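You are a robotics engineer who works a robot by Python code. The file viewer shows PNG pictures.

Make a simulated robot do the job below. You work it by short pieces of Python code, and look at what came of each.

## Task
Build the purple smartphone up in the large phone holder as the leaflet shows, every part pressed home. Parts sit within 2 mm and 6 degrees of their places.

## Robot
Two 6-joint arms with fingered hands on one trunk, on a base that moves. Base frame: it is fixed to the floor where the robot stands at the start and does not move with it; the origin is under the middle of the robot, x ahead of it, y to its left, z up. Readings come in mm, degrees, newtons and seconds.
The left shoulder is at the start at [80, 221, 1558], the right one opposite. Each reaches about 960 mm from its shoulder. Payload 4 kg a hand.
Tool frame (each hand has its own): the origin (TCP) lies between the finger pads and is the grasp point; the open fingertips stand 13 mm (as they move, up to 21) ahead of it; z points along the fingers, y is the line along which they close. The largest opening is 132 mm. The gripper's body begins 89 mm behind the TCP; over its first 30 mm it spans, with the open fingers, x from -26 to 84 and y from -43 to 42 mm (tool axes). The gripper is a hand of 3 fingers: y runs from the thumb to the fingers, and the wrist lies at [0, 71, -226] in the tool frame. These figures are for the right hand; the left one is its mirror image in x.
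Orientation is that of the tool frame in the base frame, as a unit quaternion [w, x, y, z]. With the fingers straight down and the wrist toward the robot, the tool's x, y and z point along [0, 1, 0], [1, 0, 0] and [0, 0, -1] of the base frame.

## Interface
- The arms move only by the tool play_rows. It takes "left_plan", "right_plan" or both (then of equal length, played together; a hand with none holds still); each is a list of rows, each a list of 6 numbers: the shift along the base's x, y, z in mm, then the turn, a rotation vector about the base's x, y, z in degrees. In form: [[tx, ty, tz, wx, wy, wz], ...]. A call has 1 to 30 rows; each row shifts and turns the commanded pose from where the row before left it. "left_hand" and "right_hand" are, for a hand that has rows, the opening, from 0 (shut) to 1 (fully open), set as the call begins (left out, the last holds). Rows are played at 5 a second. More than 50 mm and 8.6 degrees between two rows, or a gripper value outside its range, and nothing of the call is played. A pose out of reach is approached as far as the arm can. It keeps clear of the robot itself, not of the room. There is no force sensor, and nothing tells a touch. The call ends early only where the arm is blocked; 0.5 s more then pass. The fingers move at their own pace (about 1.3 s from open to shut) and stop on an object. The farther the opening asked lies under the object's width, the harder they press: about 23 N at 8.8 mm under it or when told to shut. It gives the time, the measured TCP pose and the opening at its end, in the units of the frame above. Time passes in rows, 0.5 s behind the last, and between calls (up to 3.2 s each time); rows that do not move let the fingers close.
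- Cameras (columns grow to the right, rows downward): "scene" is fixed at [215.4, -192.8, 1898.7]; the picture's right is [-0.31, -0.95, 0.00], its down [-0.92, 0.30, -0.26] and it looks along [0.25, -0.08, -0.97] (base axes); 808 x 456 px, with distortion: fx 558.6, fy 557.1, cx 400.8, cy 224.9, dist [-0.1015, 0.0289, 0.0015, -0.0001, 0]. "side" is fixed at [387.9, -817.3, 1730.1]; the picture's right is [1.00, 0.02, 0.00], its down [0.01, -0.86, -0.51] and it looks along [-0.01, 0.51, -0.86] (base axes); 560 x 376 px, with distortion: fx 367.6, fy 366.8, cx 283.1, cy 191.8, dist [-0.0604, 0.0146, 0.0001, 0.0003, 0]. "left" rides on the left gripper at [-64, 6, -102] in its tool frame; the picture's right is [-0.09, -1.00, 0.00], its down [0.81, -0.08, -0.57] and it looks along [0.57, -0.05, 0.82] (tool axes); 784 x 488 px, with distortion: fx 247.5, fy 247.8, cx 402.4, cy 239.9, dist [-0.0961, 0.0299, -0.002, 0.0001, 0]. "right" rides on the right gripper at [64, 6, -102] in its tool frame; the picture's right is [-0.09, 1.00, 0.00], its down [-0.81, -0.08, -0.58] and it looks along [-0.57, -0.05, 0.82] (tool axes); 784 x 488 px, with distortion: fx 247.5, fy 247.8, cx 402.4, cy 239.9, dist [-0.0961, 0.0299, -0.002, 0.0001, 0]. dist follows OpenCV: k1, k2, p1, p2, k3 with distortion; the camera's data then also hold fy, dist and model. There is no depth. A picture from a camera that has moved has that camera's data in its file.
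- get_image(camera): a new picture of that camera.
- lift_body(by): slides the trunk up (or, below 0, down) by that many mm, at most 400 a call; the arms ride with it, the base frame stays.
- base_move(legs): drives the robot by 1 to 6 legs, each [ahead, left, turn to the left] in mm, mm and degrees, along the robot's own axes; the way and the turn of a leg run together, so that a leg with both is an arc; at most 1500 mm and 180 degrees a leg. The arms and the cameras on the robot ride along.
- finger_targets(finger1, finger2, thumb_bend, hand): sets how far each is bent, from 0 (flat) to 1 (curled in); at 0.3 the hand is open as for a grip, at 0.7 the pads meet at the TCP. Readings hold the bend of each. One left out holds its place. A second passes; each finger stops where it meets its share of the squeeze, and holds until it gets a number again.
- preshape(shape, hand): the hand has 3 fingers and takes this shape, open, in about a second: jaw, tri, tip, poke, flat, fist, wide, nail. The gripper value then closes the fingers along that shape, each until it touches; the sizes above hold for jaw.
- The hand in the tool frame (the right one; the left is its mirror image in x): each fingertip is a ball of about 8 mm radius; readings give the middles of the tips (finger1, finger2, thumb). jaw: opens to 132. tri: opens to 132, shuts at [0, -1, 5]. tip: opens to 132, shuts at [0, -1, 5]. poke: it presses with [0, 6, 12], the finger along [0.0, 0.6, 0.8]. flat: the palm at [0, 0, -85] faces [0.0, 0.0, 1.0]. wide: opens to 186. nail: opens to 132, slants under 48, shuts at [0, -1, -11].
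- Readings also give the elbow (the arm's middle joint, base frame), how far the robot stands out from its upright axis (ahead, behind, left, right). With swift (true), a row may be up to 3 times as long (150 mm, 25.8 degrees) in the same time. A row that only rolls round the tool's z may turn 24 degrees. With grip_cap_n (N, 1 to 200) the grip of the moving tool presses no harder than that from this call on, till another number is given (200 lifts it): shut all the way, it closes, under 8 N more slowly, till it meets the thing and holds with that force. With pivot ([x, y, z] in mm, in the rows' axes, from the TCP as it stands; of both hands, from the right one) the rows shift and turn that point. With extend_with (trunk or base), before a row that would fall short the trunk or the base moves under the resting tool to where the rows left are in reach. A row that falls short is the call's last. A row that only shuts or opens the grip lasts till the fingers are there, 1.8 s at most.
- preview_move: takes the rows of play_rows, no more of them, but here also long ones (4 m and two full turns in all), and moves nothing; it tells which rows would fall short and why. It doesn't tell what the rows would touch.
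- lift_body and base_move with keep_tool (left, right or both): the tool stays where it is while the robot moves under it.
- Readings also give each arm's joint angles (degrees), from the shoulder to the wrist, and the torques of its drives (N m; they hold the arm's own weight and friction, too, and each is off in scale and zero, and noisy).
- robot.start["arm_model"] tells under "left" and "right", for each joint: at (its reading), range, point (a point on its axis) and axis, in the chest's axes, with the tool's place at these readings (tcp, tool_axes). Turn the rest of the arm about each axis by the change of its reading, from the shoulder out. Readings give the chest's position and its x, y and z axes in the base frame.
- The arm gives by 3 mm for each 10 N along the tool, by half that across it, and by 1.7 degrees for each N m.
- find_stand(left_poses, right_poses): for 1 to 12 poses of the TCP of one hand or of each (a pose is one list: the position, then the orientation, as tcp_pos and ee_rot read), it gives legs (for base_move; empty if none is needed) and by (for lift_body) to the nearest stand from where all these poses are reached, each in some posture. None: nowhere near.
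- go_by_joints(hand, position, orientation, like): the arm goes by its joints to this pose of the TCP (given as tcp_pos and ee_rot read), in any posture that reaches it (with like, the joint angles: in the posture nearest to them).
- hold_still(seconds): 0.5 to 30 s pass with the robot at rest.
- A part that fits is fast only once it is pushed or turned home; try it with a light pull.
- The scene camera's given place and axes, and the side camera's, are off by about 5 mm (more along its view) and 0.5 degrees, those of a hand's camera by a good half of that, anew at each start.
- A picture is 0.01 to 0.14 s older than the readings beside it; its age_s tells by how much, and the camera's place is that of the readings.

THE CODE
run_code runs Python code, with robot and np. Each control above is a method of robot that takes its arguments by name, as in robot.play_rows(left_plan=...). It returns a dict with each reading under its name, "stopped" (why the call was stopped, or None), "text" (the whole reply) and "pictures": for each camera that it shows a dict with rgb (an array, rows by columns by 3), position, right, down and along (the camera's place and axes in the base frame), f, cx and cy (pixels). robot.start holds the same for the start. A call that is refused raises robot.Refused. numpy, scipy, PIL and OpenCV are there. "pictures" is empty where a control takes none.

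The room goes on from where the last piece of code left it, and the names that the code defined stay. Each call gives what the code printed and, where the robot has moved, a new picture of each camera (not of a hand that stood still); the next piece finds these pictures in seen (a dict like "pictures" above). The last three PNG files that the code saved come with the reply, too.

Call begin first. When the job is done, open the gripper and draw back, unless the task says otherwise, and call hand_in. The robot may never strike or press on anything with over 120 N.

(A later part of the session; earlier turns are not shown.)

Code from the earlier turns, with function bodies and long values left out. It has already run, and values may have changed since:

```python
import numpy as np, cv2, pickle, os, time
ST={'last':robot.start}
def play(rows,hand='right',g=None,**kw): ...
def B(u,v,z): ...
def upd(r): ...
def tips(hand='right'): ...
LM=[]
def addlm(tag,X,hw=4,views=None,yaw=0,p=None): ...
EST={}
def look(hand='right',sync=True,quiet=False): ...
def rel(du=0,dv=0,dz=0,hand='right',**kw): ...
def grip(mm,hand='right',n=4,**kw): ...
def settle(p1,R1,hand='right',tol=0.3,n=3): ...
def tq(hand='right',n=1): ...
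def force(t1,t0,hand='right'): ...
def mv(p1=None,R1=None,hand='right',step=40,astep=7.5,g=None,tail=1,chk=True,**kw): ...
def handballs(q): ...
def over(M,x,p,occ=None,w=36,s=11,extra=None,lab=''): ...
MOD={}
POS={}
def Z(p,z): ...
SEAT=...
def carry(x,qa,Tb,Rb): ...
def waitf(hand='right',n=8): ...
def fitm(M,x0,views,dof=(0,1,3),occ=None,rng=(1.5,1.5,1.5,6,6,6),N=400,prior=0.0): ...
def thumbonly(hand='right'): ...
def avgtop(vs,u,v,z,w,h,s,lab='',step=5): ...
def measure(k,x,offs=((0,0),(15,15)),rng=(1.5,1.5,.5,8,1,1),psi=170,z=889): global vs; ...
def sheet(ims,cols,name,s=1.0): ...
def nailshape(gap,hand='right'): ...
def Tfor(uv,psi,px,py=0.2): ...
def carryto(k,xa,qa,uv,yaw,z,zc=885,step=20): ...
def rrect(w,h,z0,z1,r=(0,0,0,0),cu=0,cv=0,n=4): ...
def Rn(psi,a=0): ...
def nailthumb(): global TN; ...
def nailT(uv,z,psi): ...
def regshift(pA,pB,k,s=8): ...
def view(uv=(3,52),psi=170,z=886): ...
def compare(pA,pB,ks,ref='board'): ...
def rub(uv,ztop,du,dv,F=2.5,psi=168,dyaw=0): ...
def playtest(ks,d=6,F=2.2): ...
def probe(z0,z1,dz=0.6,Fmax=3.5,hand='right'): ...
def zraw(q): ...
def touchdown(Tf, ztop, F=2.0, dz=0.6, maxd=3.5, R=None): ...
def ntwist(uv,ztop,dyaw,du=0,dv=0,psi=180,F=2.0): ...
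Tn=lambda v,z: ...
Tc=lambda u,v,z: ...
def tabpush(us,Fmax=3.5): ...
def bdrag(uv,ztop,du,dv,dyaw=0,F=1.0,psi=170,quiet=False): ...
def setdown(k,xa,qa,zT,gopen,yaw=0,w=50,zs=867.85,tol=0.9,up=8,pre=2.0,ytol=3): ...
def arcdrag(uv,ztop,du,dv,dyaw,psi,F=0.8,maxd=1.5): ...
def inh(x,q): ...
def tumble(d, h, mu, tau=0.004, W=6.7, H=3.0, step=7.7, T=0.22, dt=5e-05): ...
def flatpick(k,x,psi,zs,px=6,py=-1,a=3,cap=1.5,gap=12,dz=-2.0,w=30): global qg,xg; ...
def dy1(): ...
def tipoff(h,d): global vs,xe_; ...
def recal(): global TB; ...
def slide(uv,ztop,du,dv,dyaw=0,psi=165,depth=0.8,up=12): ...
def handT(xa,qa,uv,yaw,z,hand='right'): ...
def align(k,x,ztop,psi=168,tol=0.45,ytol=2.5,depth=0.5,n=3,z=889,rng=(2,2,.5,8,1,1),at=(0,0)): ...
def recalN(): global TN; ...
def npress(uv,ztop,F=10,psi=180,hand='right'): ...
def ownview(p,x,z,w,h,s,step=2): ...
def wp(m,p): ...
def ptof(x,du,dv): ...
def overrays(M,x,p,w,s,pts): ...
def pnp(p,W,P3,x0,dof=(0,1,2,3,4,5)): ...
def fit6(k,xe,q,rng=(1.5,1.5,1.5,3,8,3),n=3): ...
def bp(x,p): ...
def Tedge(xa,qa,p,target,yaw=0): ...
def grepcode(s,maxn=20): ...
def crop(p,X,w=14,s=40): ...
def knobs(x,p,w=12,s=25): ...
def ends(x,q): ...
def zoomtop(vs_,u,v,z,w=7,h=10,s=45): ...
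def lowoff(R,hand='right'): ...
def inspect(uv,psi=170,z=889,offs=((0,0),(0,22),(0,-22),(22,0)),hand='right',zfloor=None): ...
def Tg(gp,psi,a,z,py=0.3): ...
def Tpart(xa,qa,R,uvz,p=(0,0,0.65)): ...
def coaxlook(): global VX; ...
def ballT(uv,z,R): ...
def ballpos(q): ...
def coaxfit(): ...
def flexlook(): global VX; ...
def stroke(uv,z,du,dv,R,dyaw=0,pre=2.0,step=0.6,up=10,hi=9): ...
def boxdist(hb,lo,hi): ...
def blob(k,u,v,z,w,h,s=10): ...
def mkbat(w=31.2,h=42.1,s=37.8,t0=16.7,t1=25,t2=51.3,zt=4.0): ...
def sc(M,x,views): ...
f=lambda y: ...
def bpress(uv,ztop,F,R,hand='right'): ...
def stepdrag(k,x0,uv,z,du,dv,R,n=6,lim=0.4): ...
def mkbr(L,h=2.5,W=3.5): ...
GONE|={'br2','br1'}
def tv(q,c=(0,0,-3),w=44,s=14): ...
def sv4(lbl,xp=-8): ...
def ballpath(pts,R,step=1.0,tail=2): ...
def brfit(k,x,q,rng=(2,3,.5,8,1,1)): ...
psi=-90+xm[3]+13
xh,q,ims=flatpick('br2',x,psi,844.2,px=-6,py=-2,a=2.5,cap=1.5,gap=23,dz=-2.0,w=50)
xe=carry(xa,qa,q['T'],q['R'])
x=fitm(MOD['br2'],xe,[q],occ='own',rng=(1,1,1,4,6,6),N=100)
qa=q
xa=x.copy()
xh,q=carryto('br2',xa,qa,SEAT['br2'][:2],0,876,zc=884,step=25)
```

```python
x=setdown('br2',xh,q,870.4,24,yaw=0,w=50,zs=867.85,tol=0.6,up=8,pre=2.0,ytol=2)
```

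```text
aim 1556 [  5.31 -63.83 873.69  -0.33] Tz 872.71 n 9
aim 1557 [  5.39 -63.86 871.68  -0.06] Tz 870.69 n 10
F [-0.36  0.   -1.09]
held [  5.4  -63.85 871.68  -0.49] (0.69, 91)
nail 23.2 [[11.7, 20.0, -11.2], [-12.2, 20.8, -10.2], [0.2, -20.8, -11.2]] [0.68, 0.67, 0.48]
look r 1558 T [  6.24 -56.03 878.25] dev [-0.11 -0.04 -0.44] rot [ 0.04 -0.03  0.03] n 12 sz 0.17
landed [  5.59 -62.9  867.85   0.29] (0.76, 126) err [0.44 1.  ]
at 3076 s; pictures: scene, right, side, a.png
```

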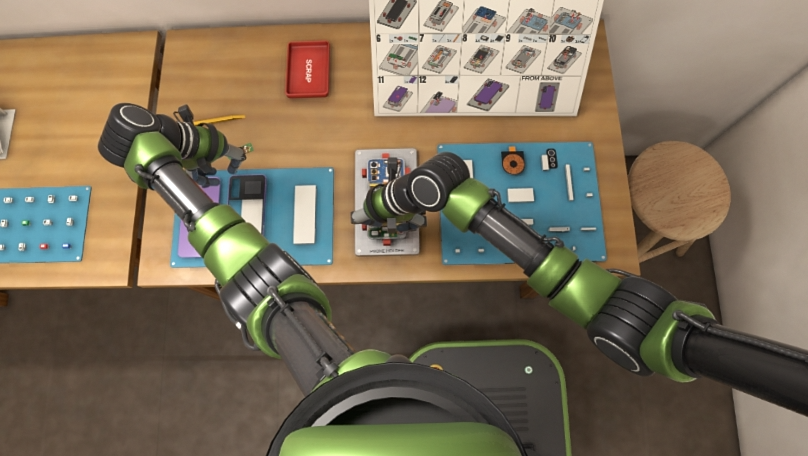

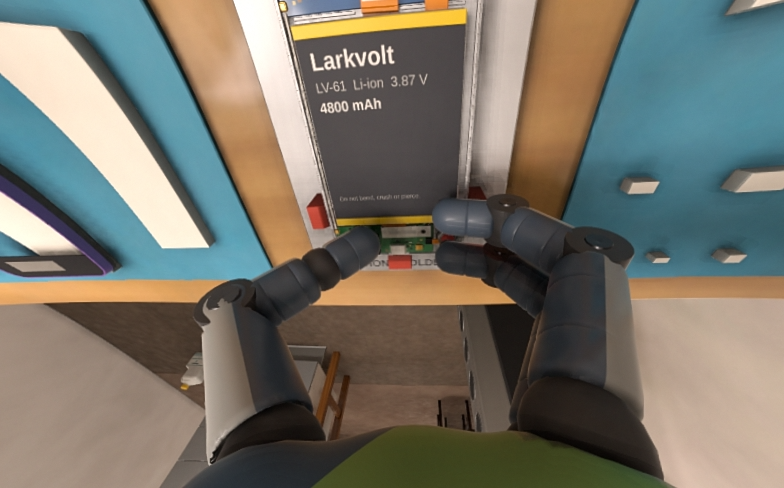

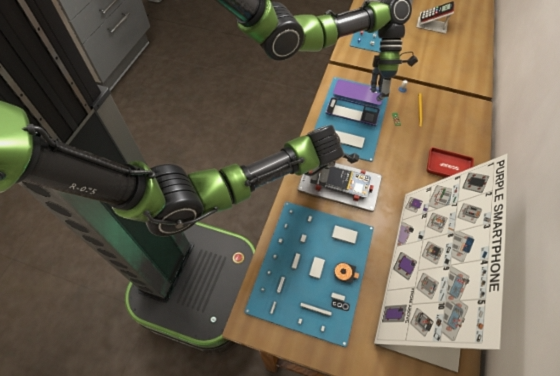

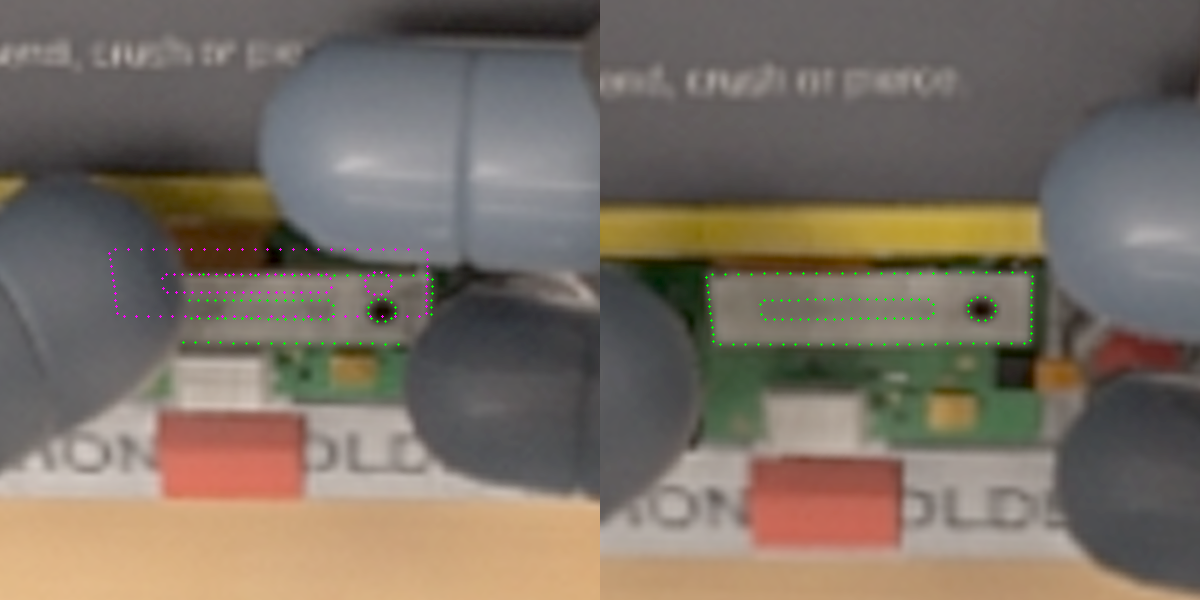

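```python
mv(Z(EST['right'][0],895),tail=0); thumbonly(); recal()
vs=inspect(x[:2],psi=-90,z=889,offs=((0,0),(22,15),(-22,20)))
x6=fitm(MOD['br2'],x,vs,dof=(0,1,2,3,4,5),occ='own',rng=(1,1,1,2,6,2),N=200); print(x6,fitm.score)
x=fitm(MOD['br2'],x,vs[:1],occ='own',N=100); print(x,fitm.score,x[:2]-SEAT['br2'][:2])
sheet([avgtop(vs[:1],3,-66,870.2,60,30,20,'br2')],1,'a.png')
```

```text
fingers 144.3 [[12.0, 102.9, -13.3], [-11.8, 103.4, -12.4], [0.0, -54.8, 4.1]] [0.0, 0.0, 0.42]
TB [  0.   -54.67   3.95] [  0.  -54.6   4.3] [  0.  -54.8   4.1]
[  5.56 -63.05 867.45  -0.13   5.46   1.43] (0.74, 378)
[  5.62 -63.24 867.85   0.2    0.     0.  ] (0.74, 126) [0.47 0.66]
at 3085 s; pictures: scene, right, side, a.png
```

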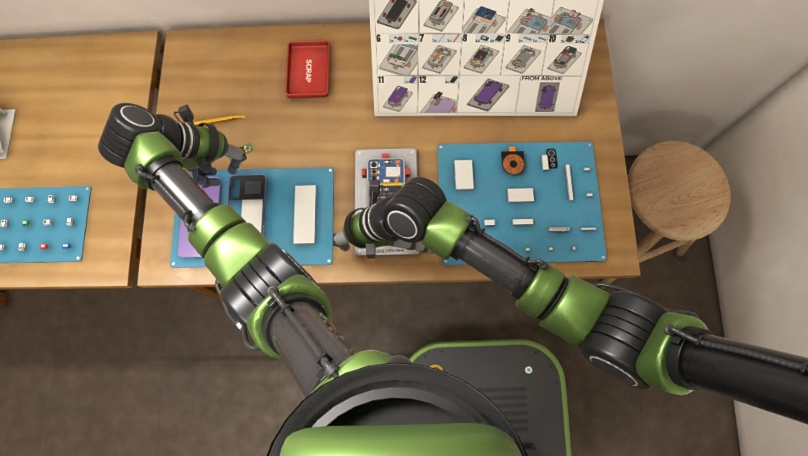

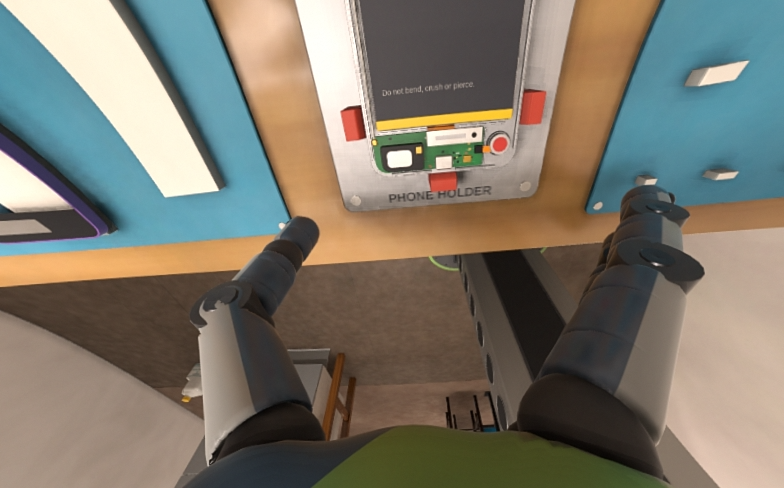

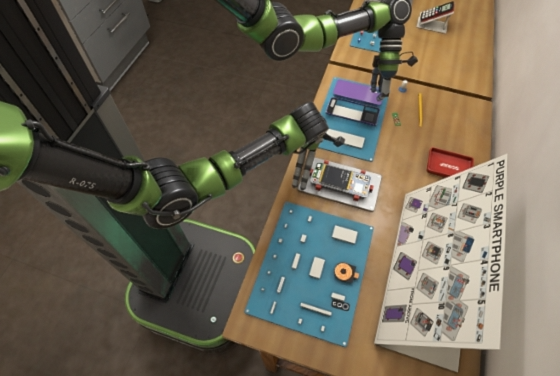

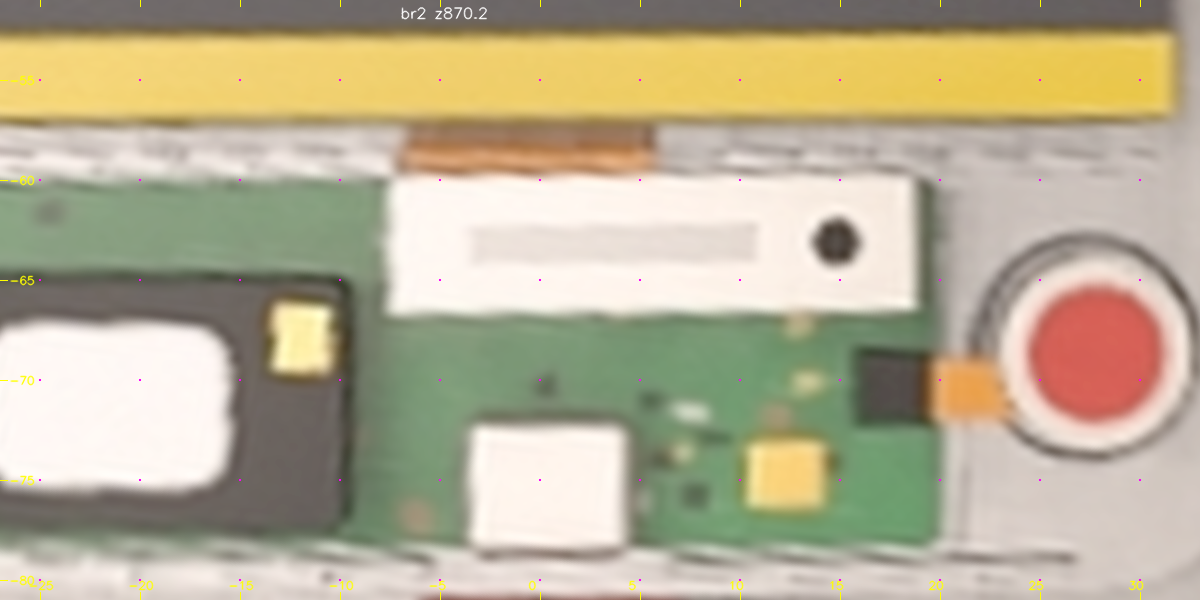

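```python
Rb=Rn(-90,6)
stroke((5.6,-63.6),869.6,-0.55,-1.0,Rb,step=0.4)
vs=inspect(x[:2],psi=-90,z=889,offs=((0,0),(0,30)))
x=fitm(MOD['br2'],x,vs[:1],occ='own',N=100); print(x,fitm.score,x[:2]-SEAT['br2'][:2])
x6=fitm(MOD['br2'],x,vs,dof=(0,1,2,3,4,5),occ='own',rng=(1,1,1,2,6,2),N=200); print(x6,fitm.score)
sheet([avgtop(vs[:1],3,-66,870.2,60,30,20,'br2')],1,'a.png')
```

```text
stroke [  6.07 -63.9  869.73] -> [  5.33 -65.11 869.73]
[  5.11 -64.23 867.85   0.48   0.     0.  ] (0.77, 126) [-0.04 -0.33]
[  5.1  -64.18 867.79   0.44   1.35   0.36] (0.81, 252)
at 3094 s; pictures: scene, right, side, a.png
```

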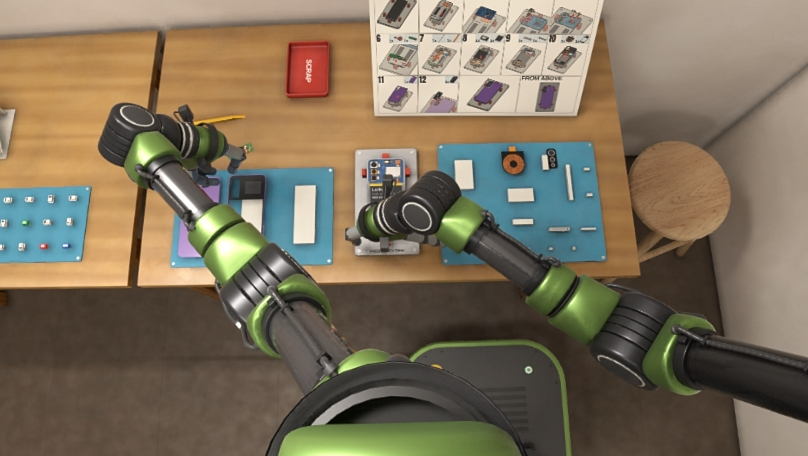

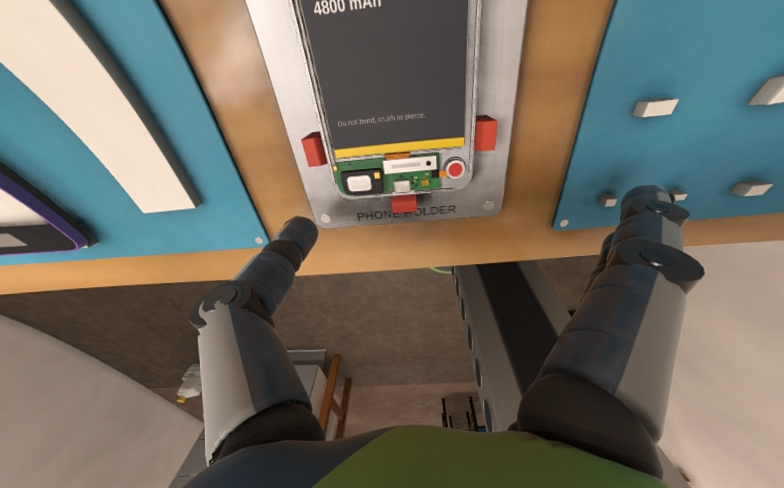

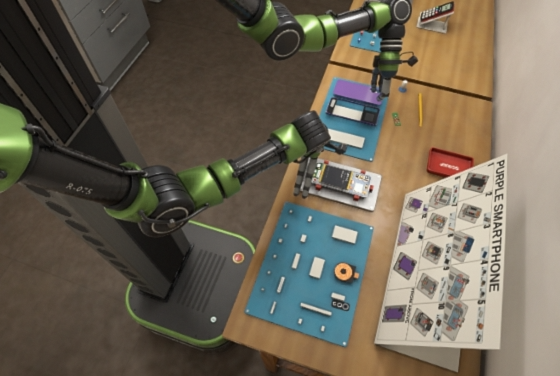

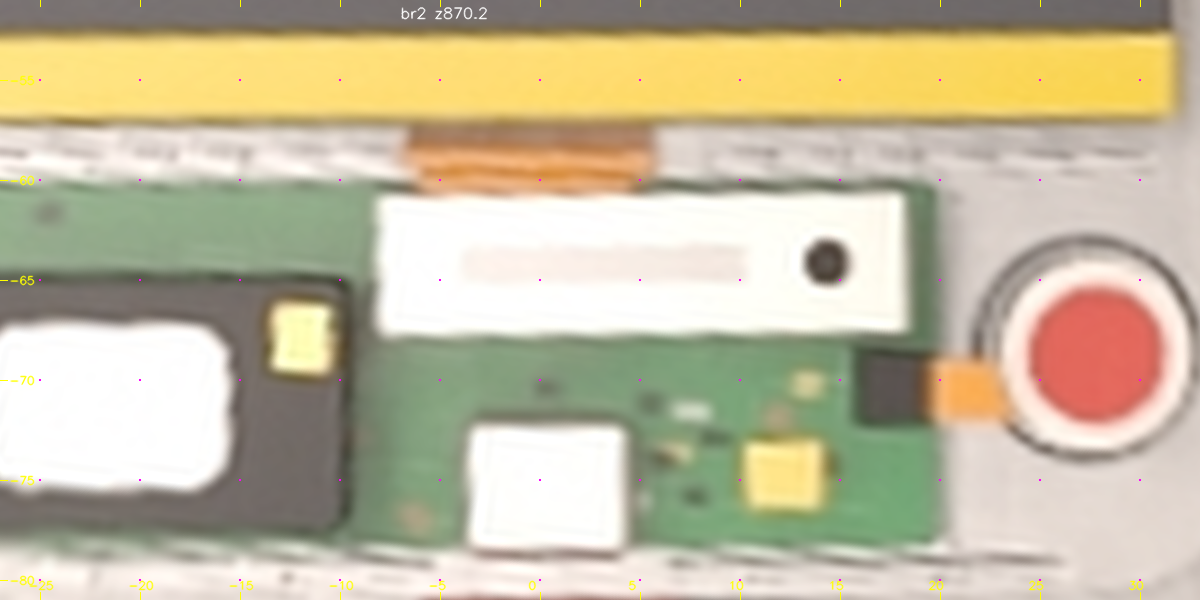

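```python
xb2=x.copy()
rel(dz=4,step=4,tail=0); _=nailthumb()
npress((5.6,-64.2),870.2,F=11,psi=-90)
rel(dz=6,step=6,tail=0); thumbonly(); _=recal()
x=measure('br2',xb2,offs=((0,0),),psi=-90); xb2=x.copy()
stepdrag('br2',xb2,(2,-64.2),869.5,1.0,0,Rb,n=4,lim=0.6)
x=measure('br2',xb2,offs=((0,0),),psi=-90); print(x-xb2)
```

```text
fingers 111.2 [[12.0, 102.9, -13.3], [-11.8, 103.4, -12.4], [0.0, -20.7, 3.7]] [0.01, 0.0, 0.62]
npress [  5.6 -64.2] 1.0:2.1N 4.0:11.0N tip [  4.6 -64.  870.3]
fingers 145.0 [[12.0, 102.9, -13.3], [-11.8, 103.4, -12.4], [0.3, -55.7, 3.2]] [0.01, 0.0, 0.42]
TB [  0.   -55.23   3.74] [  0.   -55.     4.35] [  0.3 -55.7   3.2]
br2 [  5.12 -64.23 867.85   0.43] (0.8, 126) err [-0.03 -0.33]
[  2.59 -64.24 870.06] [  5.37 -63.81 867.85  -1.12] [0.41 0.01 1.18]
[  2.73 -64.28 869.98] [  5.49 -63.76 867.85  -1.77] [0.34 0.04 0.79]
[  3.66 -64.43 869.79] [  5.3  -63.87 867.85  -0.94] [0.25 0.04 1.16]
[  4.8  -64.53 869.92] [  5.34 -63.98 867.85  -0.24] [0.03 0.11 0.62]
[  5.98 -64.58 869.68] [  5.55 -64.01 867.85   0.13] [-0.16  0.31  0.18]
br2 [  5.12 -64.23 867.85   0.41] (0.79, 126) err [-0.03 -0.33]
[ 0.01 -0.    0.   -0.03  0.    0.  ]
at 3120 s; pictures: scene, right, side
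```

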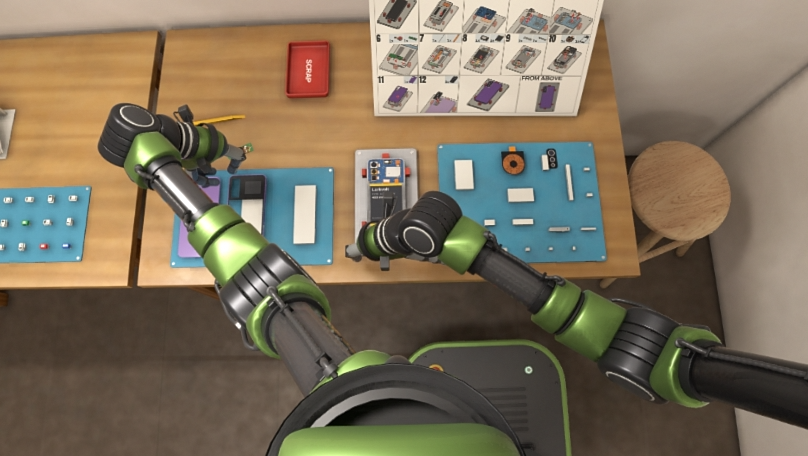

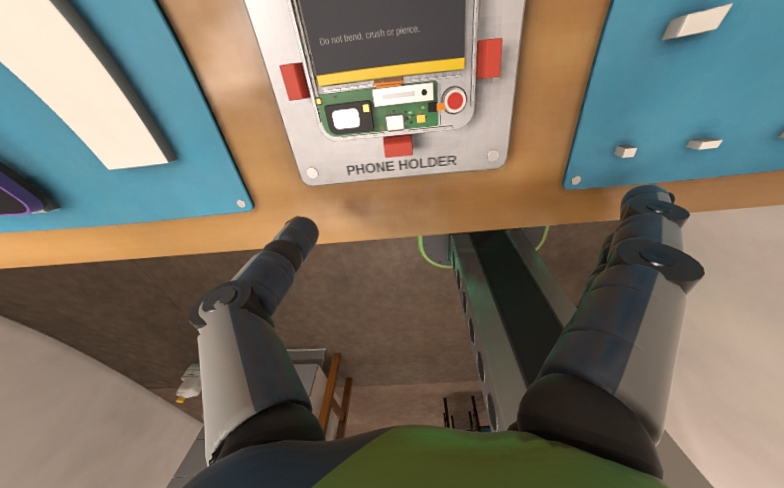

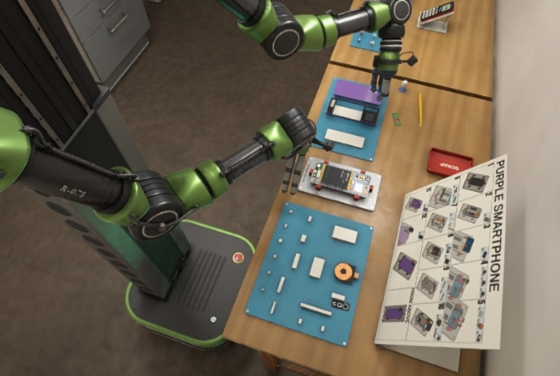

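```python
POS['br2']=x.copy()
mv(Z(EST['right'][0],905),tail=0); nailshape(36)
psi=-90+4; R=Rn(psi,1.7); xm=POS['br1']; MOD['br1']=mkbr(19.2,2.4)
Tp=Tfor(xm,psi,-6,-2); mv(Z(Tp,895),R,tail=0); look(); mv(Z(Tp,868),R,step=10,tail=2); q=look()
x=fitm(MOD['br1'],xm,[q],occ='own',N=100); print(x,fitm.score)
sheet([over(MOD['br1'],x,q,handballs(q),w=70,s=10),avgtop([q],330,-40,851.9,200,160,5,'',10)],2,'a.png')
```

```text
nail 35.5 [[12.9, 26.7, -9.2], [-12.1, 26.2, -10.0], [0.1, -27.8, -11.5]] [0.63, 0.63, 0.48]
look r 1586 T [334.68 -62.5  895.19] dev [-1.29 -1.73  0.19] rot [0.16 0.38 0.2 ] n 1 sz 0.39
look r 1587 T [337.21 -61.65 867.86] dev [ 1.24 -0.87 -0.14] rot [-0.59 -0.25  0.1 ] n 0 sz 0.55
[334.52 -67.79 851.9   -0.43   0.     0.  ] (0.64, 136)
at 3129 s; pictures: scene, right, side, a.png
```

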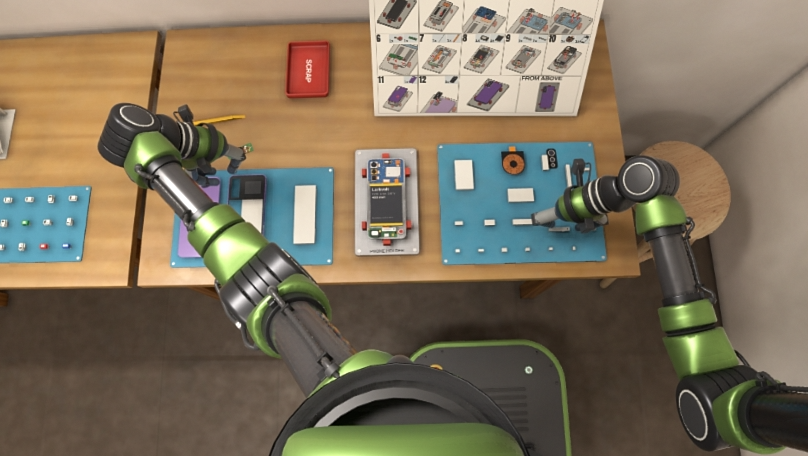

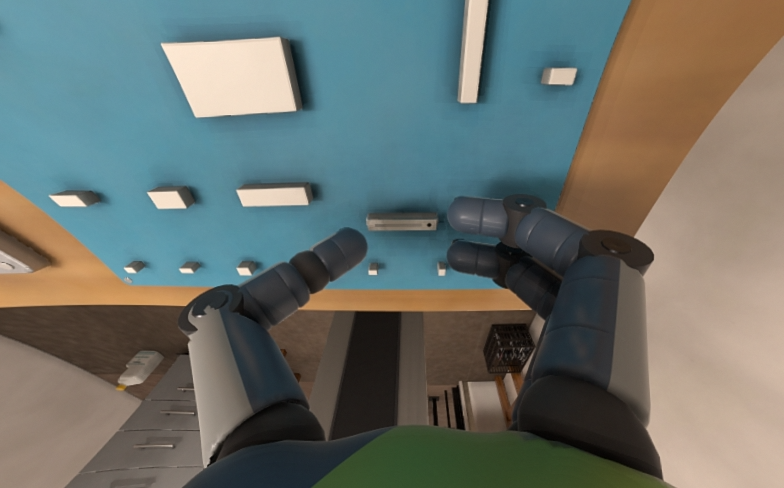

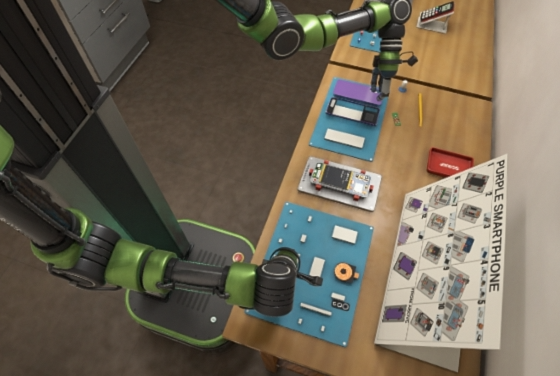

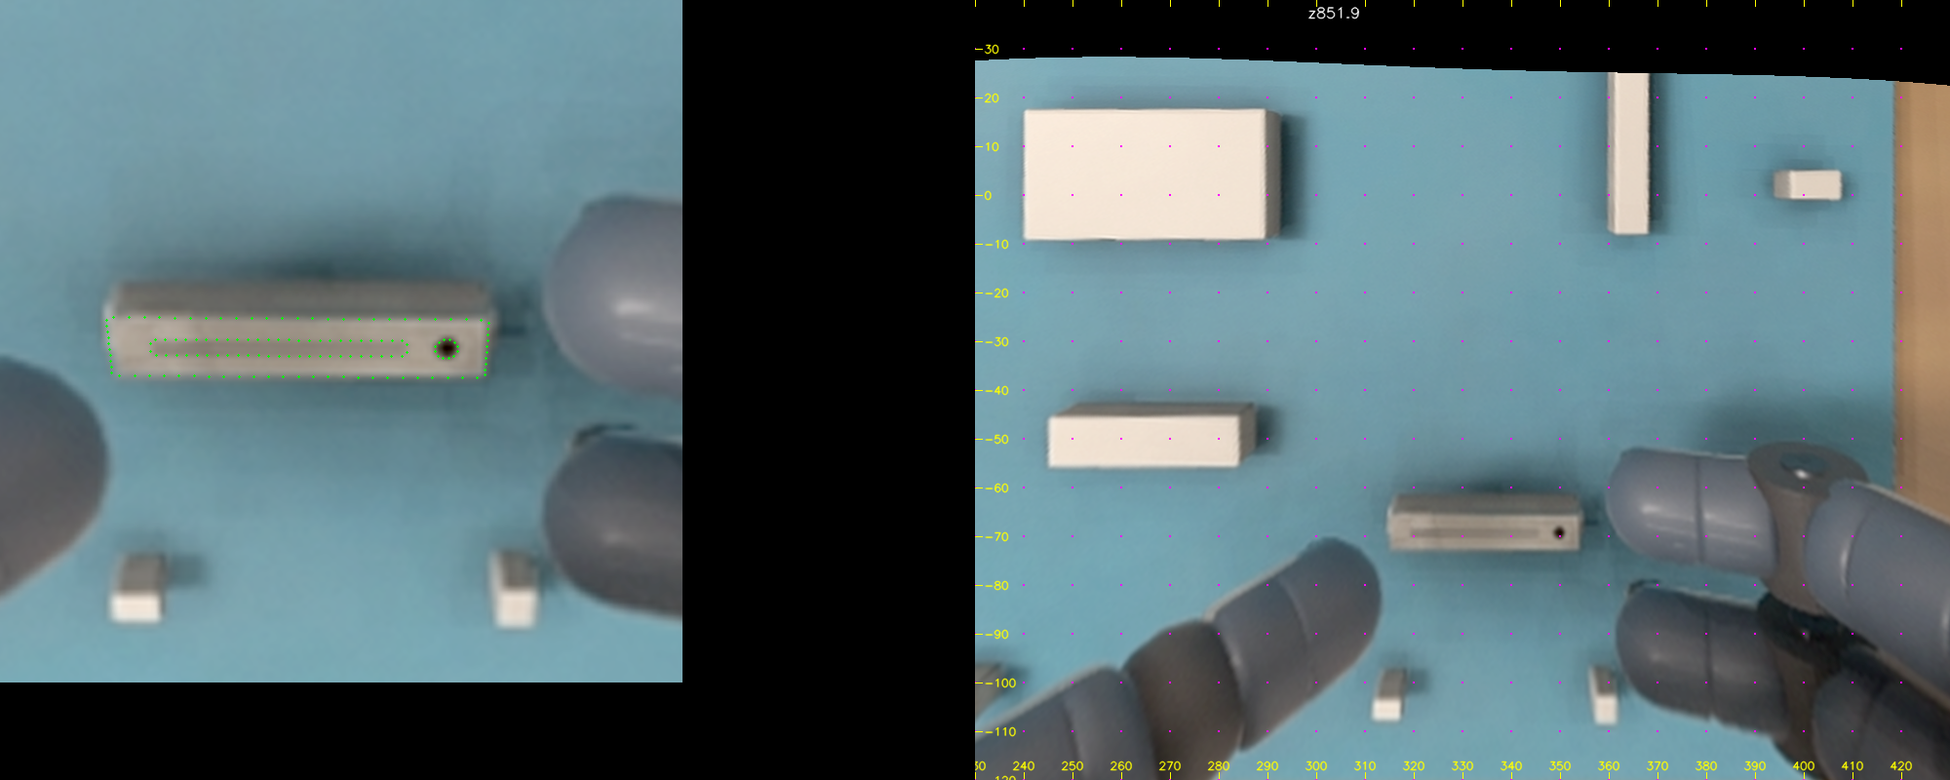

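```python
n0=len(LM)
for (u,v) in [(240,-9),(240,17.5),(289.5,-9),(289.5,17.5),(364.5,-8),(407.5,2),(245,-55.5),(284,-55.5),(206,-55),(190,-55)]:
    addlm('tmp',B(u,v,851.9),5,p=q)
print(len(LM)-n0)
q2=look(); 
grip(27,n=4); waitf()
mv(B(266,4,858),R,step=15,tail=2); q=look()
t0=tq(); log=[]
mv(B(266,4,853),R,step=2,tail=2); q=look(); t0=tq()
for i in range(9):
    rel(dz=-0.6,step=0.6,tail=2,chk=False); q=look(sync=False,quiet=True); F=force(tq(),t0); log.append((EST['right'][0][2],q['T'][2],F[2],q['n'])); print(np.round(log[-1],2),ST['last']['right_fingertips'])
    if F[2]>4: break
rel(dz=12,step=4,tail=0)
```

```text
10
look r 1588 T [337.21 -61.65 867.86] dev [-0.  0.  0.] rot [-0. -0. -0.] n 10 sz 0.10
nail 27.1 [[11.7, 22.4, -11.2], [-12.2, 22.0, -10.4], [-0.3, -22.3, -12.8]] [0.67, 0.67, 0.48]
look r 1589 T [265.44   5.9  858.79] dev [-0.56  1.9   0.79] rot [ 0.15 -0.18 -0.5 ] n 6 sz 0.17
look r 1590 T [266.55   3.61 852.68] dev [ 0.55 -0.39 -0.32] rot [ 0.12 -0.09  0.06] n 6 sz 0.15
[852.08 852.79  -0.43   6.  ] [[11.7, 22.4, -11.2], [-11.9, 21.4, -9.9], [-0.3, -22.3, -12.8]]
[851.48 852.08  -0.7    6.  ] [[11.7, 22.4, -11.2], [-11.9, 21.4, -9.9], [-0.3, -22.3, -12.8]]
[850.88 851.57  -0.54   6.  ] [[11.7, 22.4, -11.2], [-11.9, 21.4, -9.9], [-0.3, -22.3, -12.8]]
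[850.28 850.38   0.18   6.  ] [[11.7, 22.4, -11.2], [-11.9, 21.4, -9.9], [-0.3, -22.3, -12.8]]
[849.68 850.4    0.08   6.  ] [[11.7, 22.4, -11.2], [-11.9, 21.4, -9.9], [-0.3, -22.3, -12.8]]
[849.08 850.18   0.68   6.  ] [[11.7, 22.4, -11.2], [-12.6, 20.8, -11.0], [0.0, -21.1, -12.1]]
[848.48 850.39   3.43   6.  ] [[11.7, 22.4, -11.2], [-12.6, 20.8, -11.0], [0.0, -21.1, -12.1]]
[847.88 849.78   4.18   6.  ] [[12.0, 21.3, -11.4], [-12.6, 20.8, -11.0], [0.4, -23.1, -13.1]]
at 3143 s; pictures: scene, right, side
```

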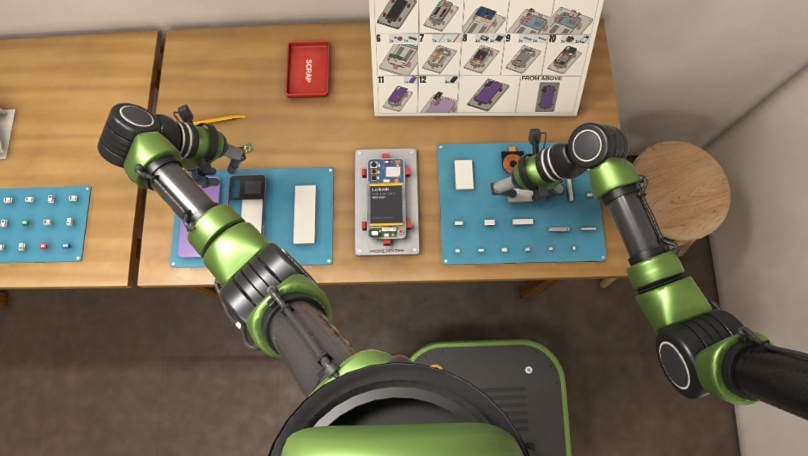

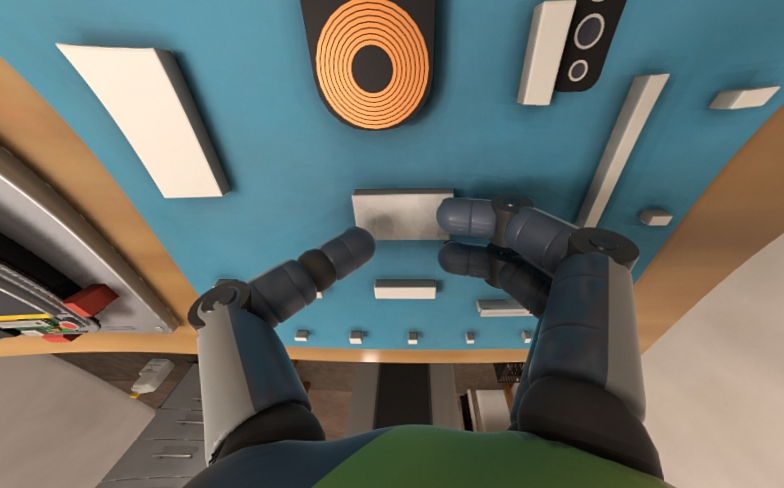

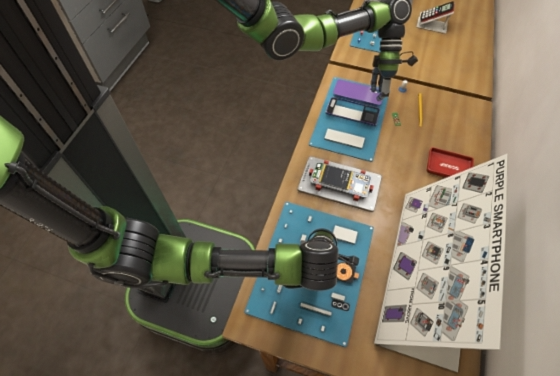

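```python
psi=-90+1; R=Rn(psi,1.7); grip(34,n=4)
Tp=Tfor(x,psi,-6.3,-2); mv(Z(Tp,866),R,step=20,tail=2); q=look()
mv(Z(Tp,858),R,step=4,tail=2); q=look(); x=fitm(MOD['br1'],x,[q],occ='own',N=100); print(x,fitm.score); Tp=Tfor(x,psi,-6.3,-2)
q=settle(Z(Tp,854.5),R,n=2); q=settle(Z(Tp,850.7),R,tol=0.3,n=5); x=fitm(MOD['br1'],x,[q],occ='own',N=100); print(x,fitm.score,inh(x,q))
sheet([over(MOD['br1'],x,q,handballs(q),w=70,s=12)],1,'a.png')
```

```text
look r 1599 T [335.92 -62.65 865.91] dev [-0.49 -1.2  -0.09] rot [-0.12  0.39  0.14] n 10 sz 0.11
look r 1600 T [336.57 -61.56 858.06] dev [ 0.16 -0.11  0.06] rot [-0.18 -0.2   0.1 ] n 10 sz 0.10
[334.67 -67.78 851.9   -0.04   0.     0.  ] (0.56, 127)
settle r 1601 T [336.62 -61.58 854.42] err [ 0.07 -0.13 -0.08] rot [ 0.36 -0.29  0.08] n 11 it 0
settle r 1602 T [336.69 -61.63 850.81] err [ 0.14 -0.18  0.11] rot [0.26 0.17 0.08] n 10 it 0
[334.54 -67.76 851.9    0.03   0.     0.  ] (0.57, 122) (array([-6.08, -2.3 , -1.05]), 88.9)
at 3148 s; pictures: scene, right, side, a.png
```

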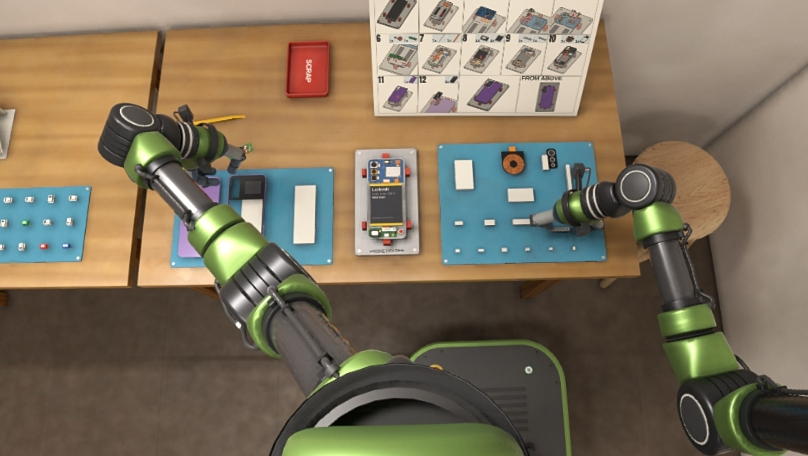

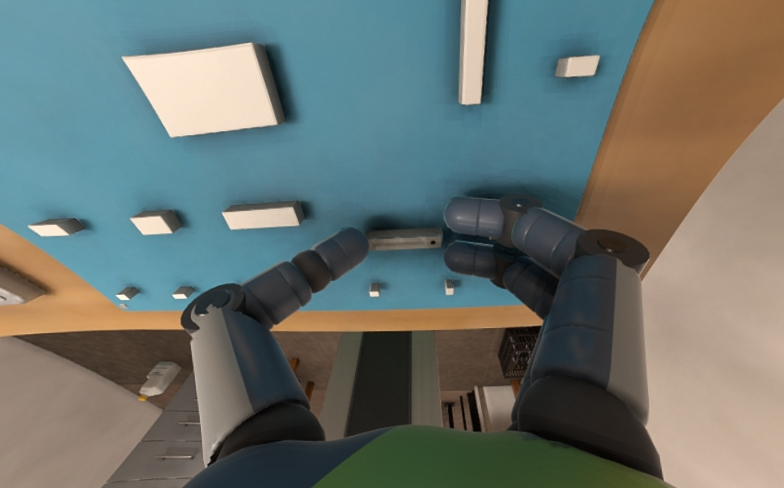

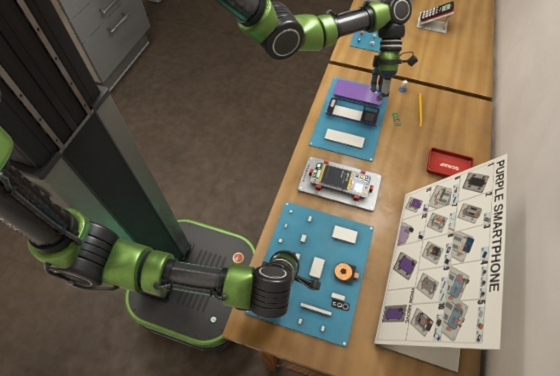

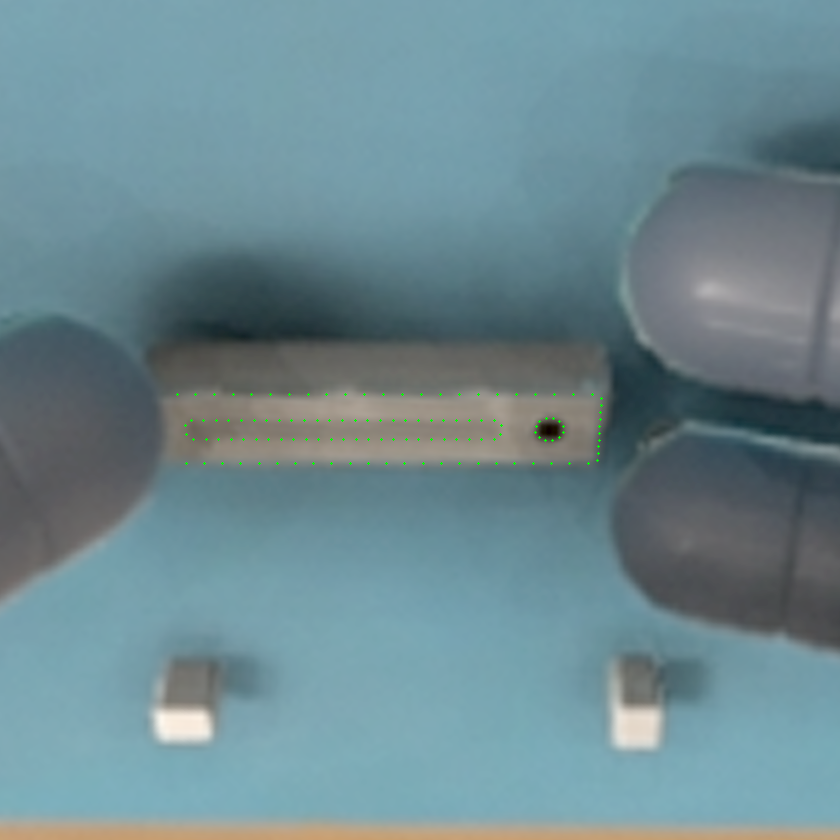

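```python
grip(0,n=8,grip_cap_n=1.5); waitf(); q=look(sync=False); qg=q
xg=fitm(MOD['br1'],x,[q],occ='own',rng=(1.5,1.5,1,4,6,6)); print('shut',xg[:4],fitm.score,inh(xg,q)); ims=[over(MOD['br1'],xg,q,handballs(q),w=60,s=10)]
rel(dz=1.5,step=0.5,tail=2); q=look(quiet=True); xh=fitm(MOD['br1'],carry(xg,qg,q['T'],q['R']),[q],occ='own',rng=(1,1,1,4,6,6)); print('lifted',xh[:4],fitm.score,inh(xh,q)); tips(); ims.append(over(MOD['br1'],xh,q,handballs(q),w=60,s=10))
if np.abs(inh(xh,q)[0]-inh(xg,qg)[0]).max()<0.6:
    rel(dz=2.5,step=1,tail=2); upd(robot.hold_still(seconds=2)); q=look(quiet=True); xh=fitm(MOD['br1'],carry(xg,qg,q['T'],q['R']),[q],occ='own',rng=(1,1,1,4,6,6)); print('lifted',xh[:4],fitm.score,inh(xh,q)); tips(); ims.append(over(MOD['br1'],xh,q,handballs(q),w=60,s=10))
sheet(ims,3,'a.png')
```

```text
nail 19.4 [[11.8, 7.1, -12.6], [-11.9, 23.3, -9.8], [-0.1, -20.3, -11.7]] [0.75, 0.66, 0.48]
look r 1603 T [336.63 -61.65 850.92] dev [-0.06 -0.03  0.11] rot [ 0.01 -0.01  0.03] n 10 sz 0.09
shut [336.11 -68.16 851.9    0.26] (0.56, 92) (array([-6.49, -0.68, -0.99]), 89.2)
lifted [336.11 -67.6  852.89   0.22] (0.54, 92) (array([-6.47, -0.85, -0.99]), 89.1)
nail 19.4 [[11.8, 7.1, -12.6], [-11.9, 23.3, -9.8], [-0.1, -20.3, -11.7]] [0.75, 0.66, 0.48]
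lifted [335.5  -67.76 855.44  -0.27] (0.51, 92) (array([-6.38, -0.86, -0.99]), 88.6)
nail 19.4 [[11.8, 7.1, -12.6], [-11.9, 23.3, -9.8], [-0.1, -20.3, -11.7]] [0.75, 0.66, 0.48]
at 3155 s; pictures: scene, right, side, a.png
```

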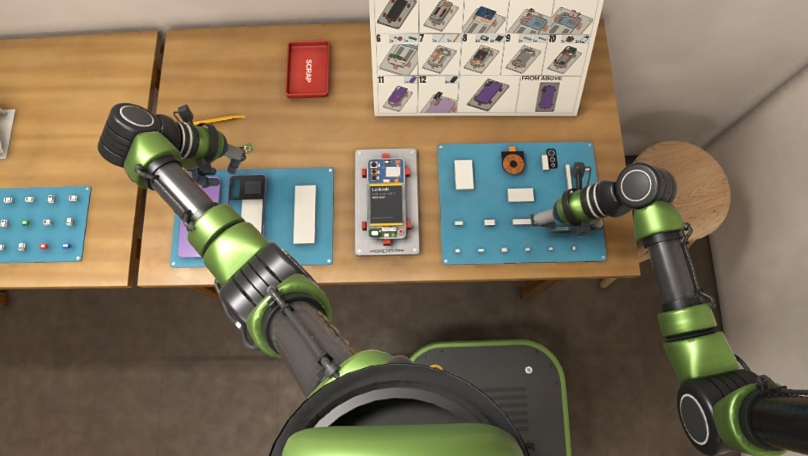

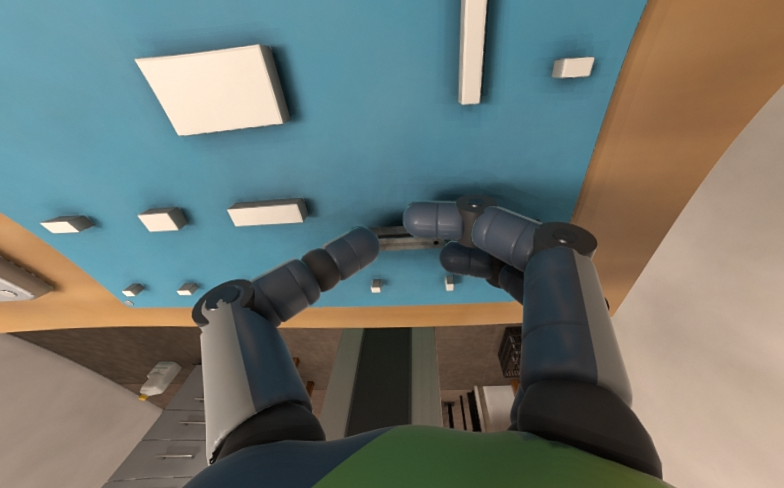

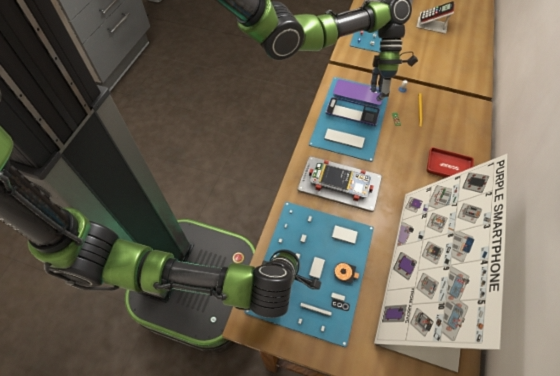

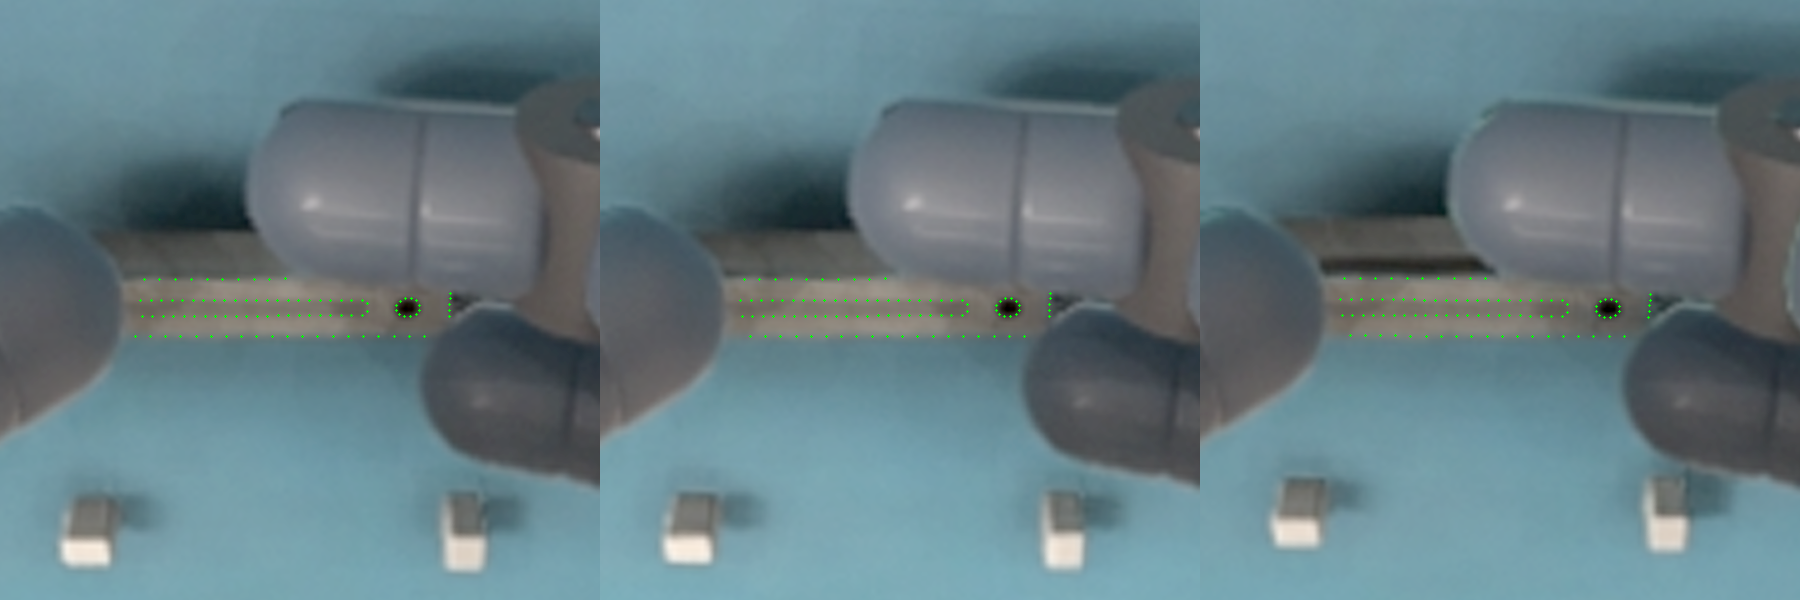

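```python
qa=q; xa=xh.copy(); GONE.add('tmp')
xh,q=carryto('br1',xa,qa,SEAT['br1'][:2],0,876,zc=886,step=25)
print(inh(xh,q))
sheet([over(MOD['br1'],xh,q,handballs(q),w=70,s=12,extra=SEAT['br1'])],1,'a.png')
```

```text
look r 1606 T [ 11.28  41.64 885.81] dev [ 0.2   0.89 -0.19] rot [-0.45 -0.14 -0.23] n 19 sz 0.08
nail 19.4 [[11.8, 7.1, -12.6], [-11.9, 23.3, -9.8], [-0.1, -20.3, -11.7]] [0.75, 0.66, 0.48]
look r 1607 T [ 11.72  41.22 875.55] dev [ 0.64  0.47 -0.45] rot [ 0.1   0.3  -0.21] n 21 sz 0.08
[ 11.02  34.82 876.53  -0.21] -> [ 11.14  34.82 876.53   0.33] (0.65, 92)
(array([-6.37, -0.74, -0.99]), 89.2)
at 3161 s; pictures: scene, right, side, a.png
```

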